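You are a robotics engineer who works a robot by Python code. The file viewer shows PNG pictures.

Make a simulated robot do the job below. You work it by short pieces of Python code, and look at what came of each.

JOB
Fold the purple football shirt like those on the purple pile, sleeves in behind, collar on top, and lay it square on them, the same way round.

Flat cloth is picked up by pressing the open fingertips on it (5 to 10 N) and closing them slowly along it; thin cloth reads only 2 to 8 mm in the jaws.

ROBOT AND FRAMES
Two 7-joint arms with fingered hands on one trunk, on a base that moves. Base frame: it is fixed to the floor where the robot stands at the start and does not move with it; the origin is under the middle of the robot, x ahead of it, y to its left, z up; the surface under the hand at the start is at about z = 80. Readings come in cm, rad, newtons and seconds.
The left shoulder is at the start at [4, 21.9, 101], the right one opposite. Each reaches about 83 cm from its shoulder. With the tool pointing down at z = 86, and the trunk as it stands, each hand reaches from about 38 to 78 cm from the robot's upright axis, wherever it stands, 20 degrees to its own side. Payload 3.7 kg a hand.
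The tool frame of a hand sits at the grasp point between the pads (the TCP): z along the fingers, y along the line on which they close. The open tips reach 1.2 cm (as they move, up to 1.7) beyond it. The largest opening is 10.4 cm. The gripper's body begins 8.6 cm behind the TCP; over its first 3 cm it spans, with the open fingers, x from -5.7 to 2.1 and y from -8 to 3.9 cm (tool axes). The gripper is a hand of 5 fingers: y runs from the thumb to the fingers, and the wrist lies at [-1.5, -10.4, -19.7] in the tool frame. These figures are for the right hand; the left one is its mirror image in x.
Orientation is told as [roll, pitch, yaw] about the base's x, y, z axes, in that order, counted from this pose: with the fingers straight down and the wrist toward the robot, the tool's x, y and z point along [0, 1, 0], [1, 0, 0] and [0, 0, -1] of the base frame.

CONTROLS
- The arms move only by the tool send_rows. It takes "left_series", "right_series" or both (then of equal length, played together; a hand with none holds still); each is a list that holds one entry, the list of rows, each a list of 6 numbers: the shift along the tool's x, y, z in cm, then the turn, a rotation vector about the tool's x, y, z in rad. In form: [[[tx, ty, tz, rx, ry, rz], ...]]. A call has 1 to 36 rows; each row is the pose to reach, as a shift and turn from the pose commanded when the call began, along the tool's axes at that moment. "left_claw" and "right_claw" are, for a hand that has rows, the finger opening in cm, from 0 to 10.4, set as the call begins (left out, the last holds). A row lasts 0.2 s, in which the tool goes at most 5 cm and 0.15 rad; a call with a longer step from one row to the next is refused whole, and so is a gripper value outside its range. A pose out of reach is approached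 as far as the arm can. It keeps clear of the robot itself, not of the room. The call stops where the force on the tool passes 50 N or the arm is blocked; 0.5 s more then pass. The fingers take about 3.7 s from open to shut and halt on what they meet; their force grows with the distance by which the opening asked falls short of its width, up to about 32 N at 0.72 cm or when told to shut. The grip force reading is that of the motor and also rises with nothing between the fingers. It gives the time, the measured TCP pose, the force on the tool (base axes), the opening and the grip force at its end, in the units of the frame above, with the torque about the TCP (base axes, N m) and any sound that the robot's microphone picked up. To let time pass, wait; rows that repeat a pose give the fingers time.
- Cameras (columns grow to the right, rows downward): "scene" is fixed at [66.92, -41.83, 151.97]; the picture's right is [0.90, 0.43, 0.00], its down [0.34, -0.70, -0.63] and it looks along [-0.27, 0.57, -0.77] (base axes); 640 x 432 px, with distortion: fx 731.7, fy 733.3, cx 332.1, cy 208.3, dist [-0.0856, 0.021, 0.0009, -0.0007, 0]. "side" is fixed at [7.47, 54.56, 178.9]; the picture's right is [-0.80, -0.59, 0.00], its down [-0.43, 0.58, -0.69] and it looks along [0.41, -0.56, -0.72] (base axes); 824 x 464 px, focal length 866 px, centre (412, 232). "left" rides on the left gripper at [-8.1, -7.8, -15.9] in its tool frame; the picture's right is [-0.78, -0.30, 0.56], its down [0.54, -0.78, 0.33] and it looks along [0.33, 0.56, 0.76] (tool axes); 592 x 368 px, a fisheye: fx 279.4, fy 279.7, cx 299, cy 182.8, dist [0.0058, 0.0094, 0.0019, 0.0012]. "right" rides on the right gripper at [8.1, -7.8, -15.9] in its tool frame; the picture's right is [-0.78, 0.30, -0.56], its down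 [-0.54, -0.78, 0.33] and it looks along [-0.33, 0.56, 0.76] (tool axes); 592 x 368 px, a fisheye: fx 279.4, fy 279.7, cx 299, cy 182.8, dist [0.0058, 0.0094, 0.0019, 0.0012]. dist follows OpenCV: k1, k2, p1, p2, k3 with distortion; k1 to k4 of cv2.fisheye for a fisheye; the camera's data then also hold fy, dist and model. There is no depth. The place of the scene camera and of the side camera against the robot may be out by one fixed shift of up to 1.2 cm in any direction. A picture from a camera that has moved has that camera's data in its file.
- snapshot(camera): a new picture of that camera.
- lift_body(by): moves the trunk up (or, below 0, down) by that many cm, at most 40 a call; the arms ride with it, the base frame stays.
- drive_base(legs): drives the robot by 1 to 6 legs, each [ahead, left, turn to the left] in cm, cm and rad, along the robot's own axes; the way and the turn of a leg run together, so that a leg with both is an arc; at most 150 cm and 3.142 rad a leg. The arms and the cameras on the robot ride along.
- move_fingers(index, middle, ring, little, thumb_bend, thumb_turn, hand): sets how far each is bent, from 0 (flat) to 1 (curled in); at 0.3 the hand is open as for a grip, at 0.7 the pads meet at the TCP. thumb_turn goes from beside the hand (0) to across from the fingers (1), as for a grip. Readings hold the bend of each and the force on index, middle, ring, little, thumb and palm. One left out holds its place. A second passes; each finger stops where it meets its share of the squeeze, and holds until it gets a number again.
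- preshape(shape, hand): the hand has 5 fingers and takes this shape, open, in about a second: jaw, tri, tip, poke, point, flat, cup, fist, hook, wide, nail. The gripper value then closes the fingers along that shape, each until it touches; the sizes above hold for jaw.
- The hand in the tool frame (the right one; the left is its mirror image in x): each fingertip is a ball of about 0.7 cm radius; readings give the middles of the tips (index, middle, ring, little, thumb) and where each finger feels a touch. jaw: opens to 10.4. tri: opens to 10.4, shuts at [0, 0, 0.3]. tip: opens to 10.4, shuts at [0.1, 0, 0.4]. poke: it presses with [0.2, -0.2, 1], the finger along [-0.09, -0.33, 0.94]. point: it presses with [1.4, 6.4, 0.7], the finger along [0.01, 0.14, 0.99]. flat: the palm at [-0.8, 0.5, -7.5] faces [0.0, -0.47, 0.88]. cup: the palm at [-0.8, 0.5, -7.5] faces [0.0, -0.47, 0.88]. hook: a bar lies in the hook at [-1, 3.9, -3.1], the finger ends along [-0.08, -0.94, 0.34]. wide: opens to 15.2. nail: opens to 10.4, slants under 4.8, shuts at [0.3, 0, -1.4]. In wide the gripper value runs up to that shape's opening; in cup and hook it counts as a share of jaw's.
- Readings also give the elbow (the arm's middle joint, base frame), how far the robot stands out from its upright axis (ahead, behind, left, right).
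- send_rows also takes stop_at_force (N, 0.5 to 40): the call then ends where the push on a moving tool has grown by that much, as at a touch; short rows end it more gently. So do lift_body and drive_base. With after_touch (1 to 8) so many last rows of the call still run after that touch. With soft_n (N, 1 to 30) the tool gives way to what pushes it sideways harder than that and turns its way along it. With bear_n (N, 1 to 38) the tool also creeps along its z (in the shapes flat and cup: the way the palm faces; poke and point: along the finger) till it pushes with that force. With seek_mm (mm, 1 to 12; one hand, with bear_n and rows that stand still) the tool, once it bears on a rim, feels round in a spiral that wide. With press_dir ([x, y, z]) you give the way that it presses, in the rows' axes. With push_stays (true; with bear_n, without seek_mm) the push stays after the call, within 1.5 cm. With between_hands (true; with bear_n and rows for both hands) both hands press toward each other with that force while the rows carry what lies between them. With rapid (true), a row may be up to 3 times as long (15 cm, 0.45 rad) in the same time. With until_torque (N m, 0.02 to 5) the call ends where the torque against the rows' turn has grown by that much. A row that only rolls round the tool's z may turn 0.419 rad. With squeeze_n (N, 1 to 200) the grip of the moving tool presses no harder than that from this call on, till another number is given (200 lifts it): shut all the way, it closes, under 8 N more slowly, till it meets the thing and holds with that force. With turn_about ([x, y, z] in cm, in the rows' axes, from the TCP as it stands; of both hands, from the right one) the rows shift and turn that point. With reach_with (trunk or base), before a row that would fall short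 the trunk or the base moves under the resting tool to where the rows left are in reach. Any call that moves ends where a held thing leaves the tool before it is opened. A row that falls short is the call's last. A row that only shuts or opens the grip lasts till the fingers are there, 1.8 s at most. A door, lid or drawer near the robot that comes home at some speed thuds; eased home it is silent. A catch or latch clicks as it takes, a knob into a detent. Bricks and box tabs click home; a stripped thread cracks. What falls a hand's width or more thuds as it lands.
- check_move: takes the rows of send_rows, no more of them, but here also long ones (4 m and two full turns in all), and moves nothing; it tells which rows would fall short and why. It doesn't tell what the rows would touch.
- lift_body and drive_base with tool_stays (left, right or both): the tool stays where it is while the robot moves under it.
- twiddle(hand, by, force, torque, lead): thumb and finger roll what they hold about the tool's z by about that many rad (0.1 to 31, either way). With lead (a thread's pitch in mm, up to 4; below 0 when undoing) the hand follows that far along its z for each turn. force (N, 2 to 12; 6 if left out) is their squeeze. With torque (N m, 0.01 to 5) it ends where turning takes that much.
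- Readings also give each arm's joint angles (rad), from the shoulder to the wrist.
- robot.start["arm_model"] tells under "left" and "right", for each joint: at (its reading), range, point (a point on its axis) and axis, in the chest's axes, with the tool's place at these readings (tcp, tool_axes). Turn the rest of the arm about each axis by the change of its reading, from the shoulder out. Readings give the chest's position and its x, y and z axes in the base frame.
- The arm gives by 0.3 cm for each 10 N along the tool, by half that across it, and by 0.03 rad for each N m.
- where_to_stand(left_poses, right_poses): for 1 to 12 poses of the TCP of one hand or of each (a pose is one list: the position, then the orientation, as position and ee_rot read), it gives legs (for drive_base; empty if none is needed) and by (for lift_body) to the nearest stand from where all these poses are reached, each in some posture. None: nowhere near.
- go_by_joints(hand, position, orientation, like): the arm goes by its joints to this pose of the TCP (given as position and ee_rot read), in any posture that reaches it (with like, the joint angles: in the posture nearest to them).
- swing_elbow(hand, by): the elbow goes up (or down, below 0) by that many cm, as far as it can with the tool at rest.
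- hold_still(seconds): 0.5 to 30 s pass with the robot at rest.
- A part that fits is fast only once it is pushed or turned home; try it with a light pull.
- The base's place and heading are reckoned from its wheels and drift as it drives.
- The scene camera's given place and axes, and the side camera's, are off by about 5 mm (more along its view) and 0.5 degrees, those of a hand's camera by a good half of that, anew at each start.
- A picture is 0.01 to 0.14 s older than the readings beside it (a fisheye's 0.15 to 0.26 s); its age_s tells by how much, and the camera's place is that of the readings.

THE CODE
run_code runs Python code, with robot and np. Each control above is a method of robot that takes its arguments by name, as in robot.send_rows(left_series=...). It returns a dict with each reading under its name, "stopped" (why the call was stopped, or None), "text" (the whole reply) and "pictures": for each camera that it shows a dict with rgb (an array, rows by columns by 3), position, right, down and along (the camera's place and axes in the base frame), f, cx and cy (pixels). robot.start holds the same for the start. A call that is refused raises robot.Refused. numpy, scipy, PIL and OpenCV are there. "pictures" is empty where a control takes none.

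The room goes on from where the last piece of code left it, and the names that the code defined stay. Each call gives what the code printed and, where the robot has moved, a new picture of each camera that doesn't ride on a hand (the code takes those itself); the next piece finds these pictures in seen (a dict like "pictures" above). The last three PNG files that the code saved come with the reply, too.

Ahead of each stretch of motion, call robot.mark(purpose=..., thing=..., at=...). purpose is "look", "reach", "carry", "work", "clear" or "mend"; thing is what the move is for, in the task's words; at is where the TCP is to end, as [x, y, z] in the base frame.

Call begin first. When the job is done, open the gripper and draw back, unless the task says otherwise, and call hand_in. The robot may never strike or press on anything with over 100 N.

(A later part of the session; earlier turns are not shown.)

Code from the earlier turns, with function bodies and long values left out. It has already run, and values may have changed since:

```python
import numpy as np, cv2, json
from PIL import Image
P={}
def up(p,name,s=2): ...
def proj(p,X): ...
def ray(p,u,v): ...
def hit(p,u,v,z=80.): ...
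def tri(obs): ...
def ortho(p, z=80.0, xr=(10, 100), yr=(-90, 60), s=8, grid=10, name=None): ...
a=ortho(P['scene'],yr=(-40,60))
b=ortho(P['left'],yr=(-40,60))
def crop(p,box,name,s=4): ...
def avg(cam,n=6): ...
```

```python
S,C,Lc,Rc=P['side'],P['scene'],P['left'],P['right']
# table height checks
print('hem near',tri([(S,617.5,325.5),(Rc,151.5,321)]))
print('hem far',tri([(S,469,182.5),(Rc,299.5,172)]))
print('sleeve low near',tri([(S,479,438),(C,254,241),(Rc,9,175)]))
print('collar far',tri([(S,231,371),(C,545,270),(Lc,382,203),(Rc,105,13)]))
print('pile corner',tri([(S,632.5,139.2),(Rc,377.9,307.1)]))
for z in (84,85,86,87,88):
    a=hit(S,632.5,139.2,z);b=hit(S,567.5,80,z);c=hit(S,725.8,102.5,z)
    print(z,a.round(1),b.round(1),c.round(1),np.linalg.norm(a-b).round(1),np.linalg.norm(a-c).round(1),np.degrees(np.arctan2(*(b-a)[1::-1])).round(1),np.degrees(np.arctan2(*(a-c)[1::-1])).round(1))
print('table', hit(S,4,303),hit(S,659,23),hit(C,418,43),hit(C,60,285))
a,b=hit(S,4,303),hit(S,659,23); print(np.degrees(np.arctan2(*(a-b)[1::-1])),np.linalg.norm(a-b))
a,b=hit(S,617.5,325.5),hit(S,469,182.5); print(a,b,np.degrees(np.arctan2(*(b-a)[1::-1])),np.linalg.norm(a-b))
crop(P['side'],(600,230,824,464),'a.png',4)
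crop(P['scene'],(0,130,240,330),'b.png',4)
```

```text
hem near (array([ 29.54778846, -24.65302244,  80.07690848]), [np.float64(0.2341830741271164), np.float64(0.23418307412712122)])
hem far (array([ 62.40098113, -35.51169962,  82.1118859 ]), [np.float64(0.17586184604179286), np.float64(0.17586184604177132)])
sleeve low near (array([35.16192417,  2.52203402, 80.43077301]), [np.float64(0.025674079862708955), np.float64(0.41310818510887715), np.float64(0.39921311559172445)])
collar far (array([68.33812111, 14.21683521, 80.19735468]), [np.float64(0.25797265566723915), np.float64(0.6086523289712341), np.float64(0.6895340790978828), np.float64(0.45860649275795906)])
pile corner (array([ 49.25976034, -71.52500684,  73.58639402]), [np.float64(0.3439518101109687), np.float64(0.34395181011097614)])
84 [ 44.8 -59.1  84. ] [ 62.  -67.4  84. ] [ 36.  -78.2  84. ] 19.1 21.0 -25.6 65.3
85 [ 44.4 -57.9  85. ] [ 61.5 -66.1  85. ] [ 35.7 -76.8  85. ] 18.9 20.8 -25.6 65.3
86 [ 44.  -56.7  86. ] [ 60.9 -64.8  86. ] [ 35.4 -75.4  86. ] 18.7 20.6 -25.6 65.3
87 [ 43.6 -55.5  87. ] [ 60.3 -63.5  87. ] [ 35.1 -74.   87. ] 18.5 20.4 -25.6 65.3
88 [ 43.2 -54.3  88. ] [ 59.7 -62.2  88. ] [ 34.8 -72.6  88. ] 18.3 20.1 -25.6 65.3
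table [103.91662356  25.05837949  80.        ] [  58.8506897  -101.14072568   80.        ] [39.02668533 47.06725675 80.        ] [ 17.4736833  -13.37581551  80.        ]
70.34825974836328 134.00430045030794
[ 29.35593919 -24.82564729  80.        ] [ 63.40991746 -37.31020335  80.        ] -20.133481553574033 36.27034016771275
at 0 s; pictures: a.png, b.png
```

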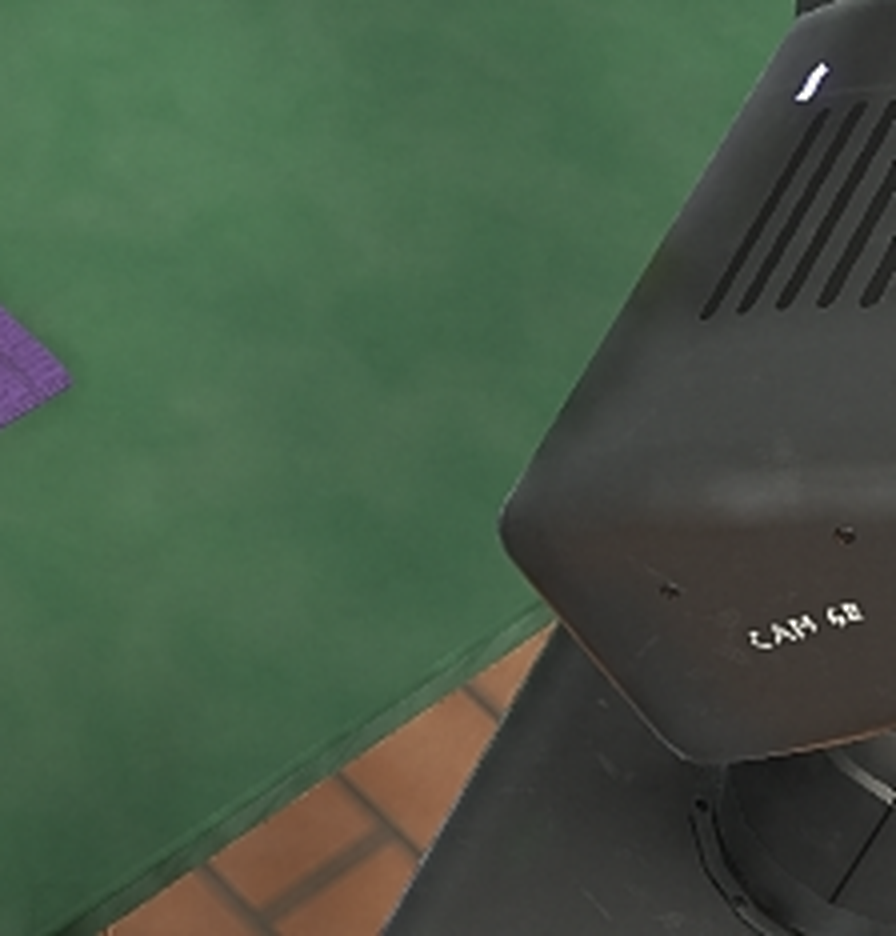

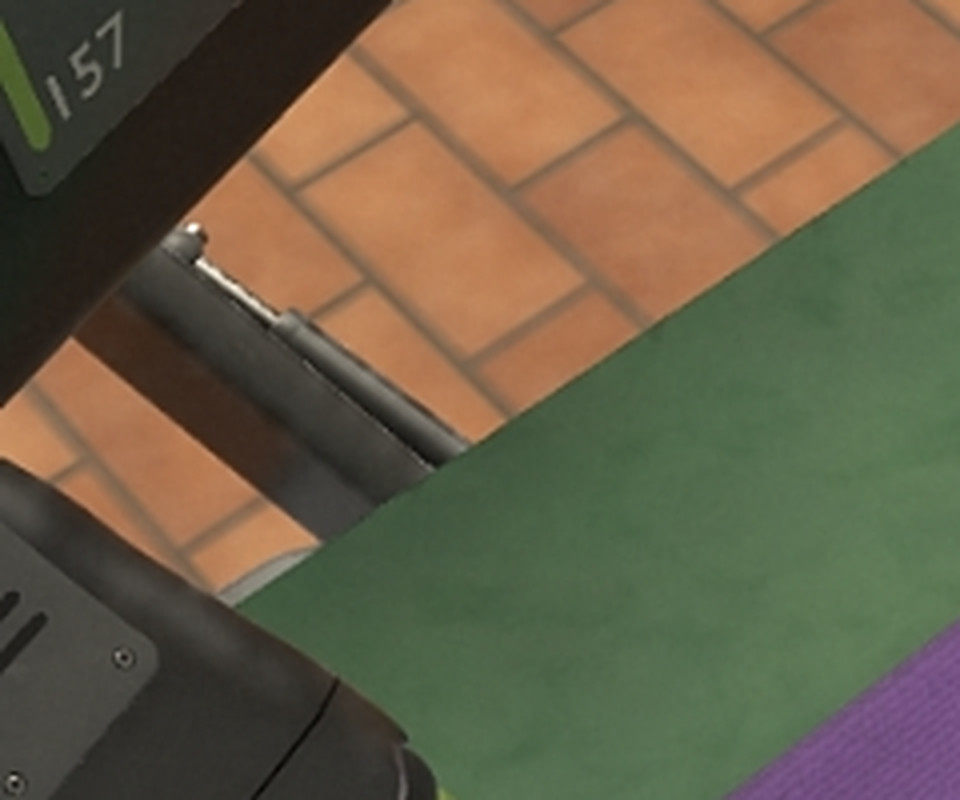

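```python
from scipy.spatial.transform import Rotation as Rot, Slerp
from scipy.optimize import least_squares
R0=np.array([[0,1,0],[1,0,0],[0,0,-1.]]).T
def R_of(e): return Rot.from_euler('xyz',e).as_matrix()@R0
def e_of(R): return Rot.from_matrix(R@R0.T).as_euler('xyz')
TH=np.radians(-19.8)
U=np.array([np.cos(TH),np.sin(TH),0]); V=np.array([-np.sin(TH),np.cos(TH),0]); Z=np.array([0,0,1.])
def W(u,v,z): return u*U+v*V+z*Z
def T(X): X=np.asarray(X,float); return np.array([X@U,X@V,X[2]])
def RT(yaw=0,pitch=0,roll=0):
    # degrees, table frame; pitch<0: fingers point away from wrist side (forward)
    return R_of([np.radians(roll),np.radians(pitch),TH+np.radians(yaw)])
def orthoT(p,z=80.,ur=(15,95),vr=(-70,50),s=10,grid=10,name=None):
    us=np.arange(ur[1],ur[0],-1/s); vs=np.arange(vr[1],vr[0],-1/s)
    Ug,Vg=np.meshgrid(us,vs,indexing='ij')
    X=Ug[...,None]*U+Vg[...,None]*V+z*Z
    uv=proj(p,X).astype(np.float32)
    im=np.ascontiguousarray(cv2.remap(p['rgb'],uv[...,0],uv[...,1],cv2.INTER_CUBIC))
    if grid:
        ov=im.copy()
        for x in range(int(np.ceil(ur[0]/grid))*grid,int(ur[1])+1,grid):
            r=int(round((ur[1]-x)*s)); cv2.line(ov,(0,r),(im.shape[1],r),(255,255,0),1)
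            for q in (im,ov): cv2.putText(q,str(x),(2,r-2),0,0.45,(255,255,255),1)
        for y in range(int(np.ceil(vr[0]/grid))*grid,int(vr[1])+1,grid):
            c=int(round((vr[1]-y)*s)); cv2.line(ov,(c,0),(c,im.shape[0]),(255,255,0),1)
            for q in (im,ov): cv2.putText(q,str(y),(c+2,12),0,0.45,(255,255,255),1)
        im=cv2.addWeighted(im,0.75,ov,0.25,0)
    if name: Image.fromarray(im).save(name)
    return im
AM=robot.start['arm_model']
def fk(h,q):
    m=AM[h]; R=np.eye(3); t=np.zeros(3); pts=[]
    for i in range(7):
        p=np.array(m['point'][i]); a=np.array(m['axis'][i]); a=a/np.linalg.norm(a)
        pts.append(R@p+t)
        Ri=Rot.from_rotvec(a*(q[i]-m['at'][i])).as_matrix()
        t=R@(p-Ri@p)+t; R=R@Ri
    return R@np.array(m['tcp'])+t, R@np.array(m['tool_axes']).T, np.array(pts)
def ik(h,X,R,stand,q0):
    # stand: (u,v,heading rel. table deg,chest z)
    c=W(stand[0],stand[1],stand[3]); Rb=Rot.from_euler('z',TH+np.radians(stand[2])).as_matrix()
    Xc=Rb.T@(X-c); Rc_=Rb.T@R
    rg=np.array(AM[h]['range']); lo=rg[:,0]+0.04; hi=rg[:,1]-0.04
    q0=np.clip(q0,lo+1e-3,hi-1e-3)
    def f(q):
        x,r,_=fk(h,q)
        return np.r_[x-Xc,30*Rot.from_matrix(r@Rc_.T).as_rotvec(),0.15*(q-q0)]
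    s=least_squares(f,q0,bounds=(lo,hi),max_nfev=60)
    e=f(s.x); x,r,pts=fk(h,s.x)
    return s.x,np.linalg.norm(e[:6]),np.array([T(Rb@p+c) for p in pts]),np.min(np.r_[s.x-rg[:,0],rg[:,1]-s.x])
st=robot.start
qL=np.array(st['left_joint angles']);qR=np.array(st['right_joint angles'])
a=orthoT(S,vr=(-75,45),grid=5,name='a.png'); 
a=orthoT(C,vr=(-20,45),grid=5); b=orthoT(Lc,vr=(-20,45),grid=5); Image.fromarray(np.hstack([a,b])).save('b.png')
orthoT(Rc,vr=(-75,45),grid=5,name='c.png')
np.set_printoptions(precision=2,suppress=True,linewidth=160)
print(T(st['left_position']),T(st['right_position']))
for stand in [(0,0,19.8,101),(0,8,0,101),(0,8,0,112)]:
    print(stand)
    for h,q,v in (('left',qL,31),('right',qR,-12)):
        for (u,z,pt) in [(44.7,81,0),(42,100,0),(40,120,0),(40,120,-30),(60,108,-15),(72,82,0),(72,82,-15),(36,81,0),(36,81,15)]:
            s,e,pts,mg=ik(h,W(u,v,z),RT(0,pt),stand,q)
            print(h,u,z,pt,round(e,2),round(mg,2),s,'elbow',pts[3])
```

```text
[ 49.4   36.08 104.8 ] [ 47.4  -12.44 104.09]
(0, 0, 19.8, 101)
left 44.7 81 0 0.0 0.64 [ 1.31  0.78 -1.25  1.87  1.02 -1.26  0.73] elbow [10.95 49.61 95.63]
left 42 100 0 0.0 0.38 [ 1.65  0.72 -1.04  1.79  1.33 -1.63  0.66] elbow [ 12.87  48.87 104.08]
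left 40 120 0 0.0 0.07 [ 2.08  0.47 -0.95  1.23  1.43 -1.93  0.44] elbow [ 15.17  42.5  116.17]
left 40 120 -30 0.0 0.45 [ 1.89  0.75 -0.84  1.8   1.25 -1.55  0.66] elbow [ 10.51  48.92 109.95]
left 60 108 -15 0.0 0.71 [ 1.78  0.32 -1.08  1.04  1.15 -1.3   0.34] elbow [ 21.29  40.   108.45]
left 72 82 0 4.25 0.1 [ 1.54 -0.13 -1.12  0.13  1.17 -0.88 -0.11] elbow [ 27.56  26.99 100.97]
left 72 82 -15 0.4 0.11 [ 1.49 -0.11 -1.1   0.14  1.22 -0.65 -0.17] elbow [27.43 27.53 99.54]
left 36 81 0 0.0 0.31 [ 1.3   1.01 -1.27  2.2   1.02 -1.28  0.86] elbow [ 4.35 52.39 96.67]
left 36 81 15 0.0 0.52 [ 1.36  0.86 -1.26  2.    1.25 -1.49  0.75] elbow [ 8.83 50.88 97.13]
right 44.7 81 0 0.0 0.04 [ 1.6   1.24 -1.62  2.47 -2.23  1.56 -1.55] elbow [ 32.38 -42.77 101.39]
right 42 100 0 0.0 0.12 [ 2.11  1.12 -1.36  2.31 -1.58  1.88 -1.69] elbow [ 32.72 -40.93 109.37]
right 40 120 0 0.0 0.04 [ 2.78  0.82 -1.71  1.7  -1.27  1.97 -2.  ] elbow [ 26.37 -37.03 122.48]
right 40 120 -30 0.0 0.04 [ 2.66  0.94 -1.43  2.14 -1.67  1.97 -1.83] elbow [ 27.84 -39.14 119.28]
right 60 108 -15 0.0 0.37 [ 2.06  0.99 -1.43  1.79 -2.    1.64 -2.12] elbow [ 35.29 -37.51 110.42]
right 72 82 0 0.0 0.77 [ 1.59  0.86 -1.59  1.31 -2.05  1.14 -2.24] elbow [ 39.65 -33.02 101.61]
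right 72 82 -15 0.0 0.44 [ 1.52  0.96 -1.58  1.56 -2.42  1.05 -1.94] elbow [ 38.02 -35.97 100.05]
right 36 81 0 6.81 0.04 [ 1.08  1.02 -0.98  2.47 -2.15  1.95 -1.61] elbow [ 35.35 -38.27  93.6 ]
right 36 81 15 2.43 0.04 [ 1.46  1.2  -1.35  2.47 -1.85  1.7  -1.56] elbow [ 33.34 -41.84 100.04]
(0, 8, 0, 101)
left 44.7 81 0 0.0 0.28 [ 1.31  1.11 -1.29  2.23  0.94 -1.39  1.12] elbow [19.29 57.55 97.56]
left 42 100 0 0.0 0.21 [ 1.71  1.   -1.02  2.12  1.4  -1.8   1.02] elbow [ 22.03  55.81 104.64]
left 40 120 0 0.0 0.04 [ 2.35  0.77 -1.27  1.55  1.67 -1.97  0.81] elbow [ 20.5   50.67 118.52]
left 40 120 -30 0.0 0.11 [ 2.04  0.9  -0.82  2.04  1.26 -1.89  0.93] elbow [ 21.95  53.83 111.72]
left 60 108 -15 0.0 0.48 [ 1.77  0.71 -1.08  1.51  1.06 -1.53  0.68] elbow [ 28.31  49.41 106.93]
left 72 82 0 0.0 0.77 [ 1.45  0.41 -1.22  0.8   1.05 -1.11  0.4 ] elbow [33.61 40.8  98.26]
left 72 82 -15 0.0 0.99 [ 1.35  0.58 -1.25  1.17  0.79 -0.92  0.7 ] elbow [30.83 45.9  95.62]
left 36 81 0 1.71 0.04 [ 1.29  1.24 -1.27  2.47  0.97 -1.44  1.22] elbow [15.55 59.41 98.31]
left 36 81 15 0.0 0.16 [ 1.39  1.17 -1.3   2.35  1.24 -1.54  1.15] elbow [17.83 58.46 99.03]
right 44.7 81 0 0.0 0.28 [ 1.57  1.03 -1.58  2.23 -2.19  1.34 -1.87] elbow [ 21.8  -40.06 101.02]
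right 42 100 0 0.0 0.36 [ 2.    0.98 -1.38  2.12 -1.67  1.64 -2.01] elbow [ 21.29 -39.03 109.53]
right 40 120 0 0.0 0.05 [ 2.36  0.71 -1.28  1.55 -1.46  1.95 -2.26] elbow [ 21.24 -33.05 119.48]
right 40 120 -30 0.0 0.3 [ 2.33  0.92 -1.2   2.04 -1.77  1.71 -2.08] elbow [ 18.33 -37.95 115.87]
right 60 108 -15 0.0 0.63 [ 1.99  0.71 -1.43  1.51 -1.93  1.37 -2.33] elbow [ 26.86 -32.99 111.74]
right 72 82 0 0.0 0.37 [ 1.57  0.38 -1.55  0.8  -1.88  1.01 -2.63] elbow [ 34.05 -23.73 101.25]
right 72 82 -15 0.0 0.6 [ 1.52  0.55 -1.57  1.17 -2.26  0.84 -2.25] elbow [ 31.83 -28.84  99.64]
right 36 81 0 1.82 0.04 [ 1.4   1.12 -1.38  2.47 -2.19  1.51 -1.8 ] elbow [ 19.32 -41.51  98.81]
right 36 81 15 0.0 0.16 [ 1.64  1.08 -1.58  2.35 -1.88  1.47 -1.85] elbow [ 20.49 -40.88 102.29]
(0, 8, 0, 112)
left 44.7 81 0 0.0 0.36 [ 1.07  1.08 -1.41  2.15  0.62 -1.19  1.22] elbow [ 18.63  57.07 104.41]
left 42 100 0 0.0 0.22 [ 1.49  1.13 -1.17  2.29  1.17 -1.57  1.11] elbow [ 19.17  57.83 111.58]
left 40 120 0 0.0 0.04 [ 1.94  0.9  -0.99  1.94  1.54 -1.97  0.98] elbow [ 22.98  53.85 120.69]
left 40 120 -30 0.0 0.13 [ 1.8   1.1  -0.86  2.38  1.19 -1.73  1.1 ] elbow [ 18.81  57.62 116.84]
left 60 108 -15 0.0 0.63 [ 1.54  0.83 -1.13  1.72  0.94 -1.37  0.82] elbow [ 26.62  52.16 112.32]
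left 72 82 0 0.0 0.67 [ 1.29  0.36 -1.26  0.7   1.01 -0.9   0.4 ] elbow [ 33.16  39.52 104.29]
left 72 82 -15 0.0 0.93 [ 1.18  0.53 -1.28  1.05  0.64 -0.72  0.78] elbow [ 30.2   44.45 101.71]
left 36 81 0 0.0 0.07 [ 1.04  1.23 -1.52  2.45  0.47 -1.26  1.4 ] elbow [ 14.61  59.25 105.86]
left 36 81 15 0.0 0.22 [ 1.14  1.16 -1.46  2.29  0.9  -1.33  1.21] elbow [ 17.25  58.2  106.15]
right 44.7 81 0 0.0 0.34 [ 1.29  1.   -1.67  2.16 -2.53  1.2  -1.76] elbow [ 21.93 -39.43 106.79]
right 42 100 0 0.0 0.22 [ 1.77  1.06 -1.49  2.3  -1.94  1.48 -1.9 ] elbow [ 20.79 -40.49 115.66]
right 40 120 0 0.0 0.21 [ 2.18  0.89 -1.31  1.94 -1.5   1.8  -2.08] elbow [ 21.06 -37.31 124.83]
right 40 120 -30 0.0 0.12 [ 2.13  1.07 -1.24  2.39 -1.92  1.63 -1.88] elbow [ 17.79 -40.78 121.57]
right 60 108 -15 0.0 0.75 [ 1.79  0.81 -1.48  1.73 -2.11  1.25 -2.16] elbow [ 26.56 -35.42 117.45]
right 72 82 0 0.01 0.39 [ 1.4   0.33 -1.59  0.71 -1.93  0.81 -2.62] elbow [ 34.03 -22.3  106.83]
right 72 82 -15 0.0 0.41 [ 1.32  0.5  -1.58  1.06 -2.45  0.68 -2.14] elbow [ 31.75 -27.27 104.93]
right 36 81 0 0.0 0.06 [ 1.24  1.11 -1.74  2.45 -2.68  1.32 -1.61] elbow [ 18.72 -41.4  106.69]
right 36 81 15 0.0 0.22 [ 1.36  1.06 -1.71  2.3  -2.24  1.31 -1.78] elbow [ 20.77 -40.45 108.18]
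at 0 s; pictures: a.png, b.png, c.png
```

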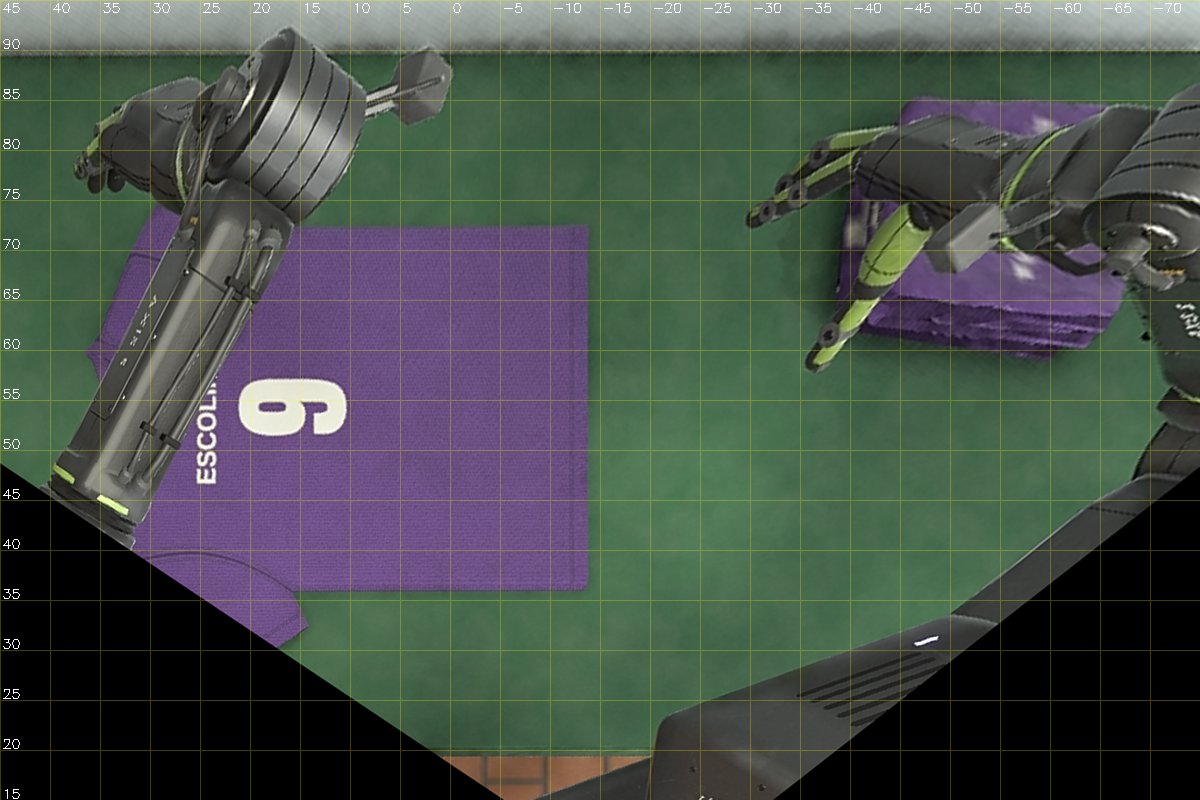

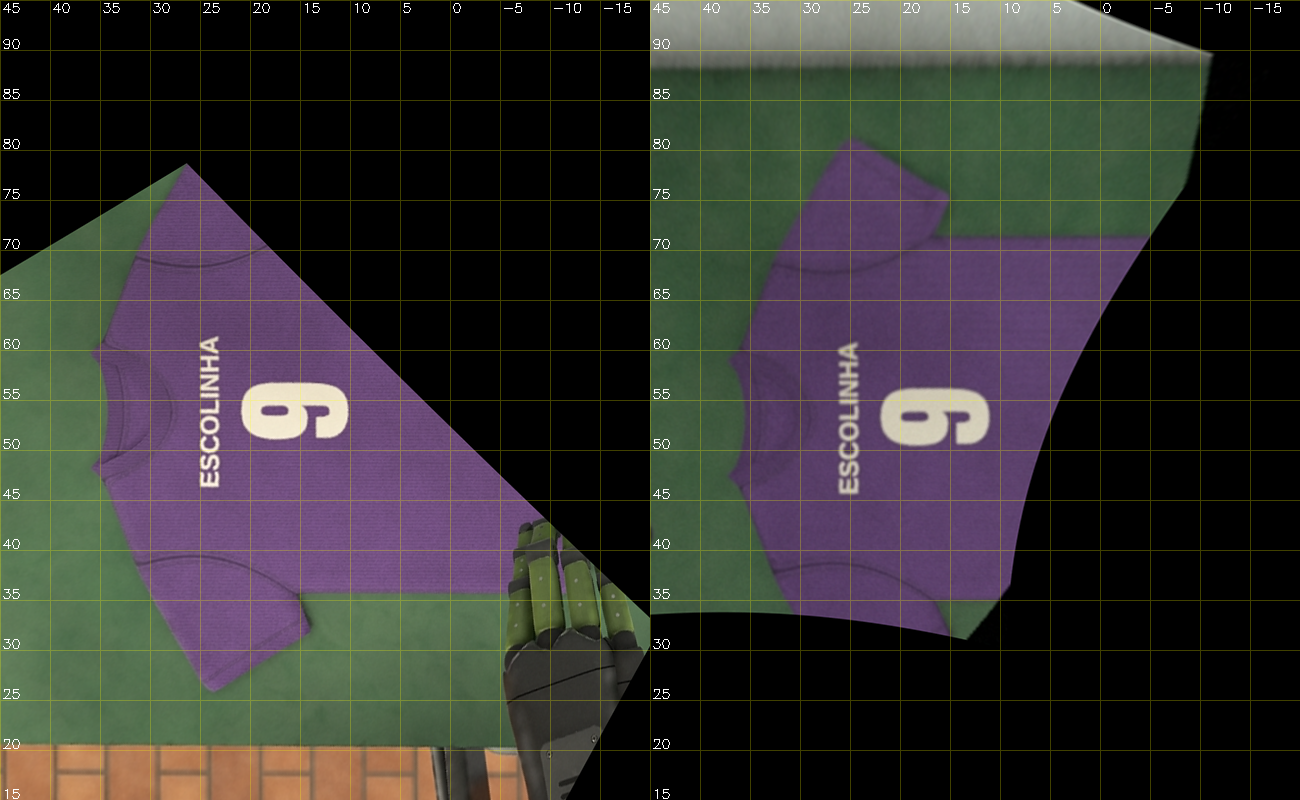

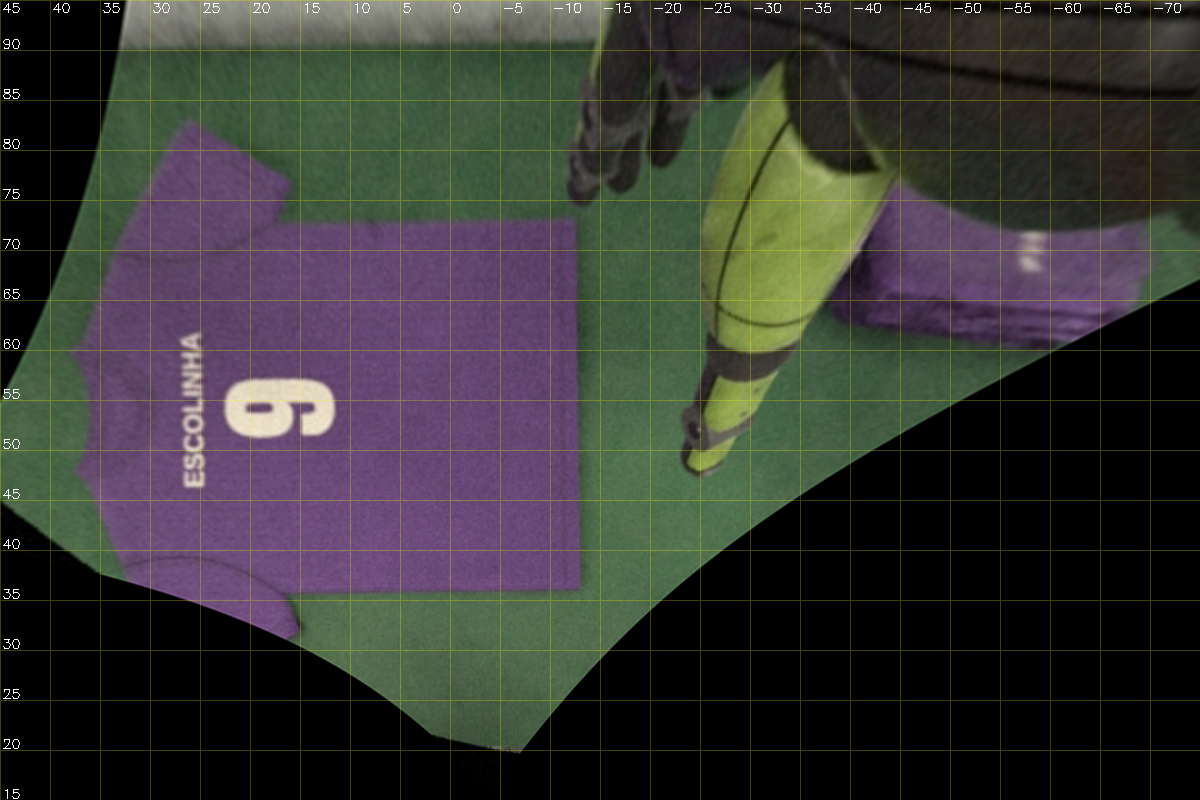

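```python
for stand in [(1,9.5,0,101),(1,9.5,0,107)]:
    print(stand)
    for h,q,v in (('left',qL,31),('right',qR,-12)):
        for (u,z,pt) in [(63.7,81,0),(70,100,-20),(77,120,-40),(78,121,-50),(66,112,-30),(52,100,-15),(41,82,0),(41,82,-15),(76,81,0),(76,81,-15)]:
            s,e,pts,mg=ik(h,W(u,v,z),RT(0,pt),stand,q)
            print(h,u,z,pt,round(e,2),round(mg,2),s,'elbow',pts[3])
```

```text
(1, 9.5, 0, 101)
left 63.7 81 0 0.0 0.76 [ 1.36  0.69 -1.25  1.45  0.95 -1.25  0.76] elbow [30.18 50.1  96.32]
left 70 100 -20 0.0 0.8 [ 1.61  0.61 -1.16  1.33  0.88 -1.21  0.68] elbow [ 31.77  48.27 102.97]
left 77 120 -40 0.0 0.71 [ 1.92  0.35 -1.16  0.74  0.89 -0.91  0.44] elbow [ 33.19  40.57 112.21]
left 78 121 -50 0.0 0.81 [ 1.85  0.41 -1.16  0.88  0.7  -0.77  0.6 ] elbow [ 33.29  42.37 110.16]
left 66 112 -30 0.0 0.7 [ 1.76  0.66 -1.09  1.47  0.86 -1.31  0.71] elbow [ 30.29  49.61 106.93]
left 52 100 -15 0.0 0.43 [ 1.61  0.93 -1.07  2.04  1.04 -1.58  0.98] elbow [ 25.23  55.82 102.79]
left 41 82 0 0.0 0.11 [ 1.34  1.14 -1.28  2.41  0.95 -1.48  1.24] elbow [19.6  59.49 98.11]
left 41 82 -15 2.46 0.04 [ 1.14  1.17 -1.21  2.47  0.61 -1.41  1.29] elbow [17.98 59.95 95.81]
left 76 81 0 0.01 0.34 [ 1.5   0.18 -1.2   0.37  1.09 -1.    0.2 ] elbow [36.35 35.43 99.57]
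left 76 81 -15 0.0 0.86 [ 1.37  0.46 -1.26  0.95  0.81 -0.85  0.63] elbow [33.72 43.72 95.83]
right 63.7 81 0 0.0 0.71 [ 1.56  0.71 -1.57  1.45 -2.04  1.1  -2.29] elbow [ 30.14 -31.58 100.94]
right 70 100 -20 0.0 0.65 [ 1.8   0.66 -1.49  1.33 -2.1   1.06 -2.35] elbow [ 30.47 -30.08 107.31]
right 77 120 -40 0.01 0.37 [ 2.03  0.38 -1.48  0.74 -2.03  0.82 -2.63] elbow [ 31.9  -22.13 114.58]
right 78 121 -50 0.0 0.59 [ 1.98  0.44 -1.48  0.88 -2.28  0.68 -2.41] elbow [ 31.9  -24.03 112.99]
right 66 112 -30 0.0 0.69 [ 1.97  0.72 -1.42  1.47 -2.13  1.16 -2.32] elbow [ 27.92 -31.73 111.17]
right 52 100 -15 0.0 0.47 [ 1.89  0.99 -1.42  2.04 -2.01  1.41 -2.08] elbow [ 22.9  -37.73 107.37]
right 41 82 0 0.0 0.11 [ 1.6   1.16 -1.58  2.41 -2.17  1.38 -1.83] elbow [ 19.35 -40.61 101.58]
right 41 82 -15 2.44 0.04 [ 1.24  1.19 -1.33  2.47 -2.53  1.37 -1.82] elbow [ 17.91 -41.05  97.22]
right 76 81 0 0.02 0.07 [ 1.55  0.2  -1.5   0.37 -1.77  0.94 -2.93] elbow [ 36.35 -16.54 100.64]
right 76 81 -15 0.0 0.6 [ 1.51  0.48 -1.58  0.95 -2.16  0.74 -2.4 ] elbow [ 33.91 -25.08  99.25]
(1, 9.5, 0, 107)
left 63.7 81 0 0.0 0.87 [ 1.26  0.68 -1.29  1.42  0.88 -1.14  0.79] elbow [29.67 49.95 99.75]
left 70 100 -20 0.0 0.88 [ 1.5   0.65 -1.19  1.4   0.8  -1.13  0.76] elbow [ 31.14  49.3  105.89]
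left 77 120 -40 0.0 0.85 [ 1.78  0.45 -1.16  0.98  0.77 -0.91  0.59] elbow [ 33.34  43.74 113.99]
left 78 121 -50 0.0 0.89 [ 1.71  0.49 -1.14  1.07  0.55 -0.78  0.74] elbow [ 33.32  44.76 111.92]
left 66 112 -30 0.0 0.75 [ 1.63  0.73 -1.11  1.6   0.78 -1.25  0.8 ] elbow [ 29.63  51.24 109.53]
left 52 100 -15 0.0 0.39 [ 1.48  0.98 -1.13  2.12  0.92 -1.48  1.05] elbow [ 23.95  56.88 106.25]
left 41 82 0 0.0 0.13 [ 1.19  1.14 -1.38  2.39  0.74 -1.38  1.29] elbow [ 18.98  59.47 101.83]
left 41 82 -15 1.14 0.04 [ 1.04  1.18 -1.41  2.47  0.3  -1.31  1.43] elbow [ 16.95  60.1  100.35]
left 76 81 0 0.02 0.23 [ 1.42  0.13 -1.19  0.26  1.1  -0.88  0.14] elbow [ 36.29  33.85 103.05]
left 76 81 -15 0.0 0.83 [ 1.28  0.43 -1.29  0.89  0.76 -0.74  0.67] elbow [33.43 42.95 99.16]
right 63.7 81 0 0.0 0.73 [ 1.46  0.7  -1.6   1.42 -2.13  1.   -2.24] elbow [ 30.19 -31.3  104.19]
right 70 100 -20 0.0 0.65 [ 1.69  0.69 -1.51  1.4  -2.21  1.   -2.26] elbow [ 30.35 -31.02 110.4 ]
right 77 120 -40 0.0 0.57 [ 1.92  0.49 -1.48  0.98 -2.2   0.8  -2.43] elbow [ 31.95 -25.46 117.25]
right 78 121 -50 0.0 0.38 [ 1.85  0.53 -1.44  1.06 -2.49  0.69 -2.23] elbow [ 32.07 -26.57 115.24]
right 66 112 -30 0.0 0.62 [ 1.86  0.78 -1.44  1.6  -2.24  1.11 -2.21] elbow [ 27.71 -33.26 114.11]
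right 52 100 -15 0.0 0.39 [ 1.76  1.03 -1.47  2.12 -2.16  1.34 -2.  ] elbow [ 22.5  -38.5  110.77]
right 41 82 0 0.0 0.13 [ 1.44  1.15 -1.66  2.39 -2.39  1.3  -1.77] elbow [ 19.49 -40.47 105.03]
right 41 82 -15 1.12 0.04 [ 1.01  1.19 -1.37  2.47 -2.82  1.31 -1.73] elbow [ 16.65 -41.03 100.18]
right 76 81 0 0.1 0.04 [ 1.47  0.16 -1.58  0.29 -1.68  0.82 -2.96] elbow [ 36.32 -15.32 103.8 ]
right 76 81 -15 0.0 0.63 [ 1.41  0.45 -1.6   0.89 -2.23  0.64 -2.34] elbow [ 33.93 -24.21 102.28]
at 0 s; pictures: none, as the robot has not moved
```

```python
def leg_to(cur,u,v,hd):
    x,y,h=cur; tgt=W(u,v,0); th=TH+np.radians(hd)-h
    d=Rot.from_euler('z',-h).apply(tgt-np.array([x,y,0]))
    d=Rot.from_euler('z',-th/2).apply(d)/np.sinc(th/2/np.pi)
    return [float(d[0]),float(d[1]),float(th)]
def show(r,hands=('left','right')):
    print('t',r['clock'],'stopped',r['stopped'])
    for h in hands:
        Rm=R_of(r[h+'_ee_rot']); e=np.degrees(Rot.from_matrix(Rot.from_euler('z',-TH).as_matrix()@Rm@R0.T).as_euler('xyz'))
        print(h,'uvz',T(r[h+'_position']),'rpy',e.round(1),'F',T(r[h+'_contact_force']),'w',r[h+'_width'],'g',r[h+'_grip_force'],'ff',r[h+'_finger forces'],'q',np.array(r[h+'_joint angles']))
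    b=r['robot x, y, heading']; print('base',T([b[0],b[1],0])[:2],round(np.degrees(b[2]-TH),1),'chest z',r['chest position'][2])
leg=leg_to(st['robot x, y, heading'],0.5,9.5,0); print(leg)
robot.mark(purpose='reach',thing='purple football shirt',at=W(63.7,31,80.5).tolist())
last=robot.drive_base(legs=[leg]); show(last); print(last['text'])
for c in ['left','right','scene','side']:
    P[c]=robot.snapshot(camera=c)['pictures'][c]
crop(P['side'],(530,10,780,190),'a.png',6)
up(P['right'],'b.png')
```

```text
[2.222588197942791, 9.26082556184285, -0.3465751918948773]
t 1.9 stopped None
left uvz [ 59.42  26.35 104.79] rpy [-0.2  0.5 -0.1] F [-0.07  0.19  0.1 ] w 10.37 g 0.1 ff [0.0, 0.1, 0.1, 0.0, 0.2, 0.1] q [ 1.8   0.53 -1.12  1.34  1.17 -1.71  0.71]
right uvz [ 40.93 -18.53 104.1 ] rpy [-0.  -0.3  0.1] F [-0.09 -0.03  0.2 ] w 10.37 g 0.1 ff [0.0, 0.0, 0.1, 0.0, 0.0, 0.1] q [ 2.08  1.16 -1.31  2.05 -1.56  1.71 -2.27]
base [0.7 9.6] 0.0 chest z 100.88
clock: 1.9
left_position: [64.83, 4.67, 104.79]
left_ee_rot: [-0.003, 0.009, -0.348]
left_contact_force: [0.0, 0.2, 0.1]
left_torque: [-0.02, 0.01, -0.01]
left_width: 10.37
left_grip_force: 0.1
left_shape: jaw
left_bend: [0.3, 0.3, 0.3, 0.3, 0.3, 0.97]
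left_finger forces: [0.0, 0.1, 0.1, 0.0, 0.2, 0.1]
left_fingertips: [[-0.56, 5.74, 0.3], [1.11, 5.89, 0.39], [2.89, 6.0, 0.0], [4.27, 5.63, -1.86], [0.04, -5.9, 0.18]]
left_joint angles: [1.799, 0.525, -1.121, 1.34, 1.173, -1.707, 0.71]
left_elbow: [45.68, 31.9, 108.31]
right_position: [32.23, -31.3, 104.1]
right_ee_rot: [0.0, -0.005, -0.344]
right_contact_force: [-0.1, 0.0, 0.2]
right_torque: [0.01, 0.0, 0.0]
right_width: 10.37
right_grip_force: 0.1
right_shape: jaw
right_bend: [0.3, 0.3, 0.3, 0.3, 0.3, 0.97]
right_finger forces: [0.0, 0.0, 0.1, 0.0, 0.0, 0.1]
right_fingertips: [[0.65, 5.7, 0.3], [-1.08, 5.9, 0.39], [-2.76, 5.83, -0.1], [-4.39, 5.69, -1.88], [-0.01, -5.94, 0.16]]
right_joint angles: [2.082, 1.164, -1.311, 2.049, -1.559, 1.709, -2.269]
right_elbow: [1.8, -44.19, 108.4]
trunk travel left (down, up): [-24.7, 22.5]
robot x, y, heading: [3.91, 8.8, -0.345]
stands out: [66.0, 42.0, 44.0, 58.0]
chest position: [3.91, 8.53, 100.88]
chest axes: [[0.9394, -0.3428, -0.0015], [0.3428, 0.9394, 0.0004], [0.0013, -0.0009, 1.0]]
at 2 s; pictures: scene, side, a.png, b.png
```

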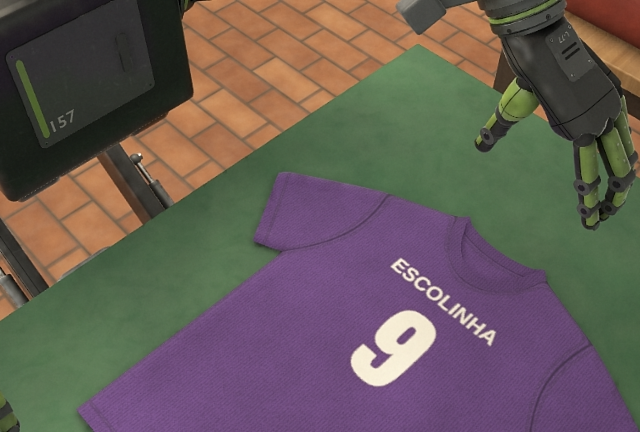

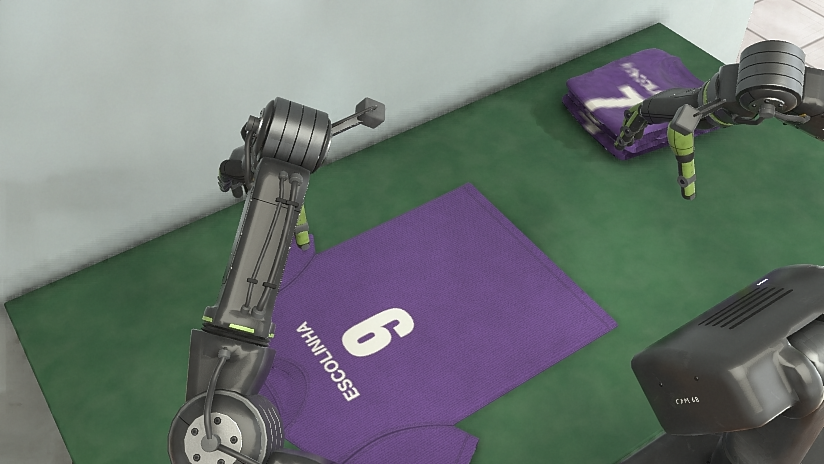

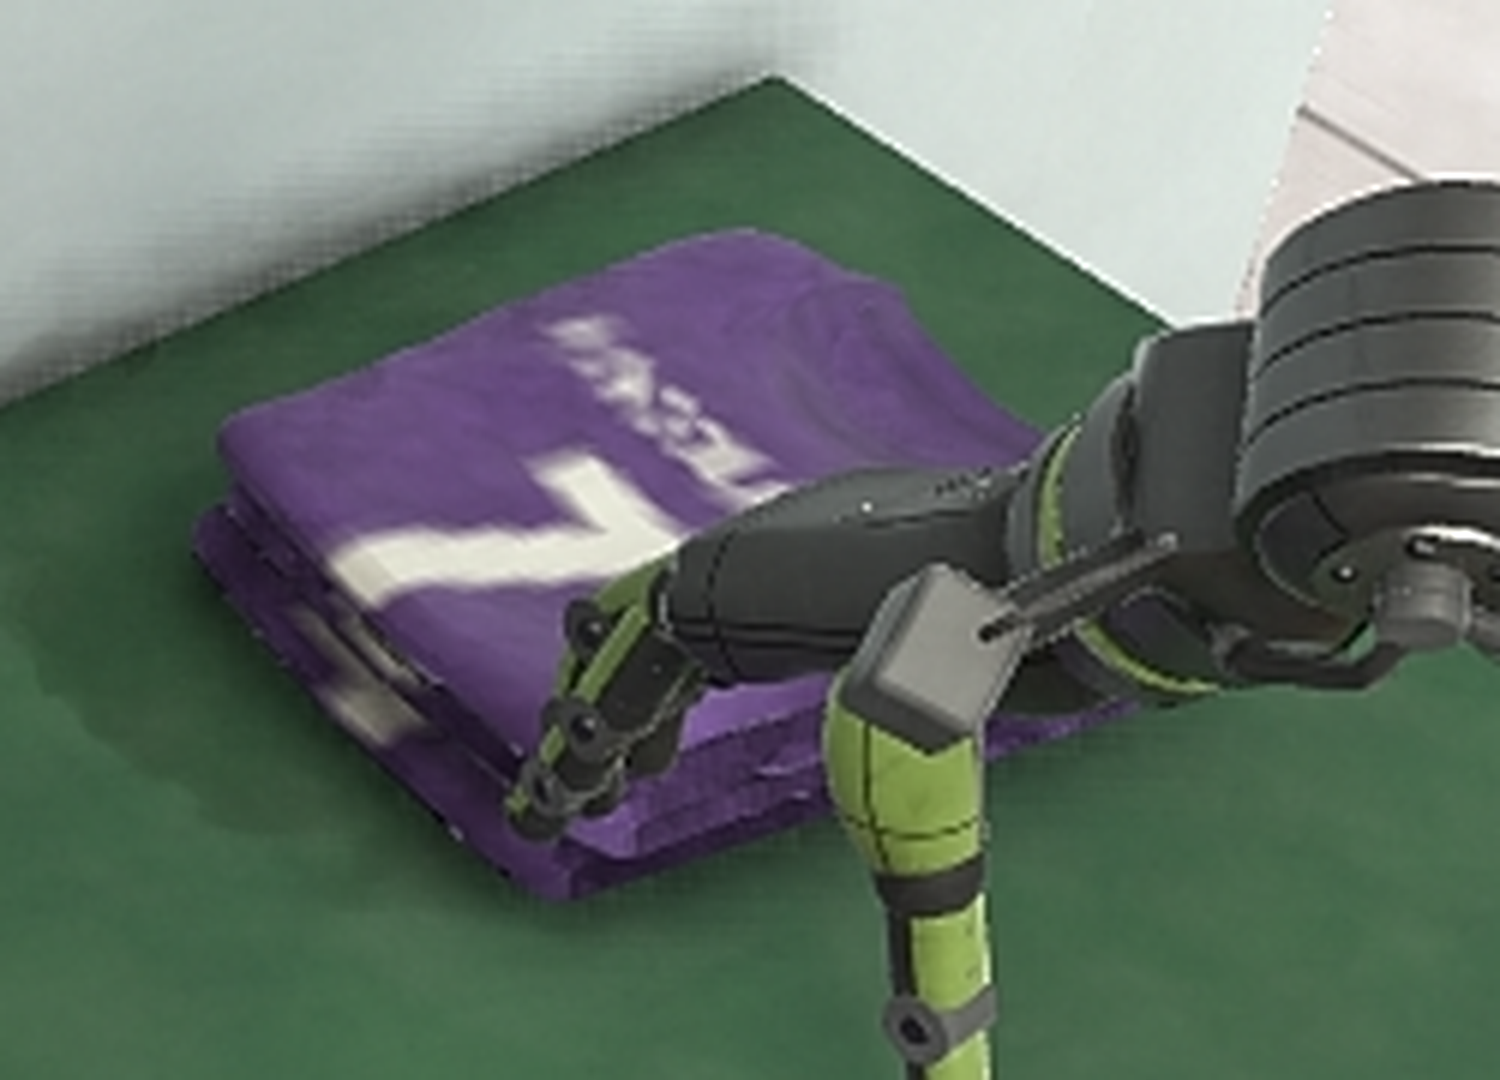

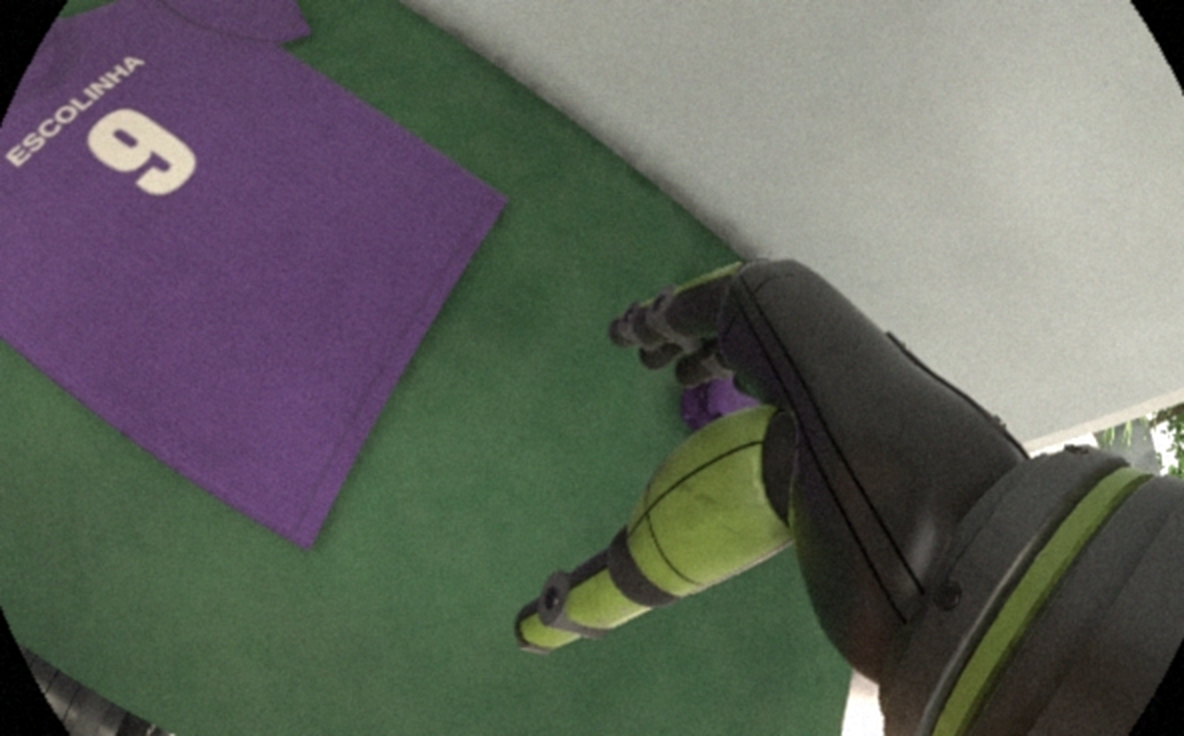

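```python
from scipy.interpolate import CubicSpline, PchipInterpolator
def pose(r,h): return np.array(r[h+'_position'],float),R_of(r[h+'_ee_rot'])
def rows_from(p0,Rc0,poses):
    out=[]
    for p,R in poses:
        out.append([float(a) for a in np.r_[Rc0.T@(p-p0),Rot.from_matrix(Rc0.T@R).as_rotvec()]])
    return out
def ease(n,a=0.25):
    # trapezoid-ish smooth timing
    t=np.linspace(0,1,400); v=np.minimum(1,np.minimum(t,1-t)/a+0.12); s=np.cumsum(v); s=(s-s[0])/(s[-1]-s[0])
    return np.interp(np.arange(1,n+1)/n,t,s)
def path(wps,n,knots=None,a=0.25):
    # wps: list of (pos,R), first is start
    ps=np.array([w[0] for w in wps]); Rs=Rot.from_matrix(np.array([w[1] for w in wps]))
    if knots is None:
        d=np.linalg.norm(np.diff(ps,axis=0),axis=1)+np.array([10*(Rs[i].inv()*Rs[i+1]).magnitude() for i in range(len(wps)-1)])+1e-3
        knots=np.r_[0,np.cumsum(d)]/d.sum()
    f=PchipInterpolator(knots,ps); g=PchipInterpolator(knots,(Rs[0].inv()*Rs).as_rotvec())
    return [(f(s),(Rs[0]*Rot.from_rotvec(g(s))).as_matrix()) for s in ease(n,a)]
def mk(n,knots=None,a=0.25,**hw):
    kw={}
    for h,w in hw.items():
        p0,Rc0=pose(last,h)
        rows=rows_from(p0,Rc0,path([(p0,Rc0)]+w,n,knots,a)); kw[h+'_series']=[rows]
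        A=np.array([[0]*6]+rows); print(h,'max step',np.linalg.norm(np.diff(A[:,:3],axis=0),axis=1).max().round(2),np.linalg.norm(np.diff(A[:,3:],axis=0),axis=1).max().round(3))
    return kw
def go(kw,**opt):
    global last
    last=robot.send_rows(**kw,**opt); show(last); return last
def snap(cams=('left','right','scene','side')):
    for c in cams: P[c]=robot.snapshot(camera=c)['pictures'][c]
kw=mk(11,left=[(W(63.5,30.8,85),RT())],right=[(W(56,-13.5,94),RT()),(W(63.5,-11.3,85),RT())])
print(robot.check_move(**kw)['text'])
robot.mark(purpose='reach',thing='purple football shirt',at=W(63.5,30.8,80.8).tolist())
go(kw,left_claw=4.5,right_claw=4.5)
print(last['left_fingertips'],last['right_fingertips'])
snap()
crop(P['side'],(530,10,780,190),'a.png',6)
up(P['right'],'b.png');up(P['left'],'c.png')
```

```text
left max step 2.33 0.001
right max step 3.49 0.001
every row is in reach
left fingertips at the last pose, as now bent (base frame): [[75.3, 5.0, 84.8], [76.0, 6.6, 84.7], [76.7, 8.1, 85.1], [76.9, 9.7, 87.0], [64.5, 9.5, 84.9]]
right fingertips at the last pose, as now bent (base frame): [[61.5, -33.5, 84.9], [61.0, -35.1, 84.8], [60.5, -36.7, 85.2], [59.8, -38.0, 87.1], [50.3, -30.1, 85.0]]
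t 5.3 stopped None
left uvz [63.4  30.83 85.11] rpy [-0.1  0.  -0.1] F [-0.06 -0.13  0.2 ] w 4.41 g 0.1 ff [0.0, 0.0, 0.0, 0.0, 0.1, 0.0] q [ 1.44  0.69 -1.22  1.46  1.01 -1.33  0.73]
right uvz [ 63.47 -11.26  85.24] rpy [ 0.2  0.  -0.2] F [0.  0.  0.2] w 4.45 g 0.1 ff [0.1, 0.1, 0.0, 0.0, 0.0, 0.0] q [ 1.65  0.69 -1.54  1.45 -1.98  1.19 -2.31]
base [0.7  9.62] 0.0 chest z 100.55
[[-0.65, 2.95, 0.38], [1.07, 3.12, 0.37], [2.72, 3.08, -0.06], [4.19, 3.18, -1.14], [0.01, -3.04, 0.32]] [[0.6, 2.89, 0.39], [-1.17, 3.05, 0.4], [-2.66, 2.93, 0.06], [-4.25, 3.19, -1.22], [0.05, -3.05, 0.31]]
at 5 s; pictures: scene, side, a.png, b.png, c.png
```

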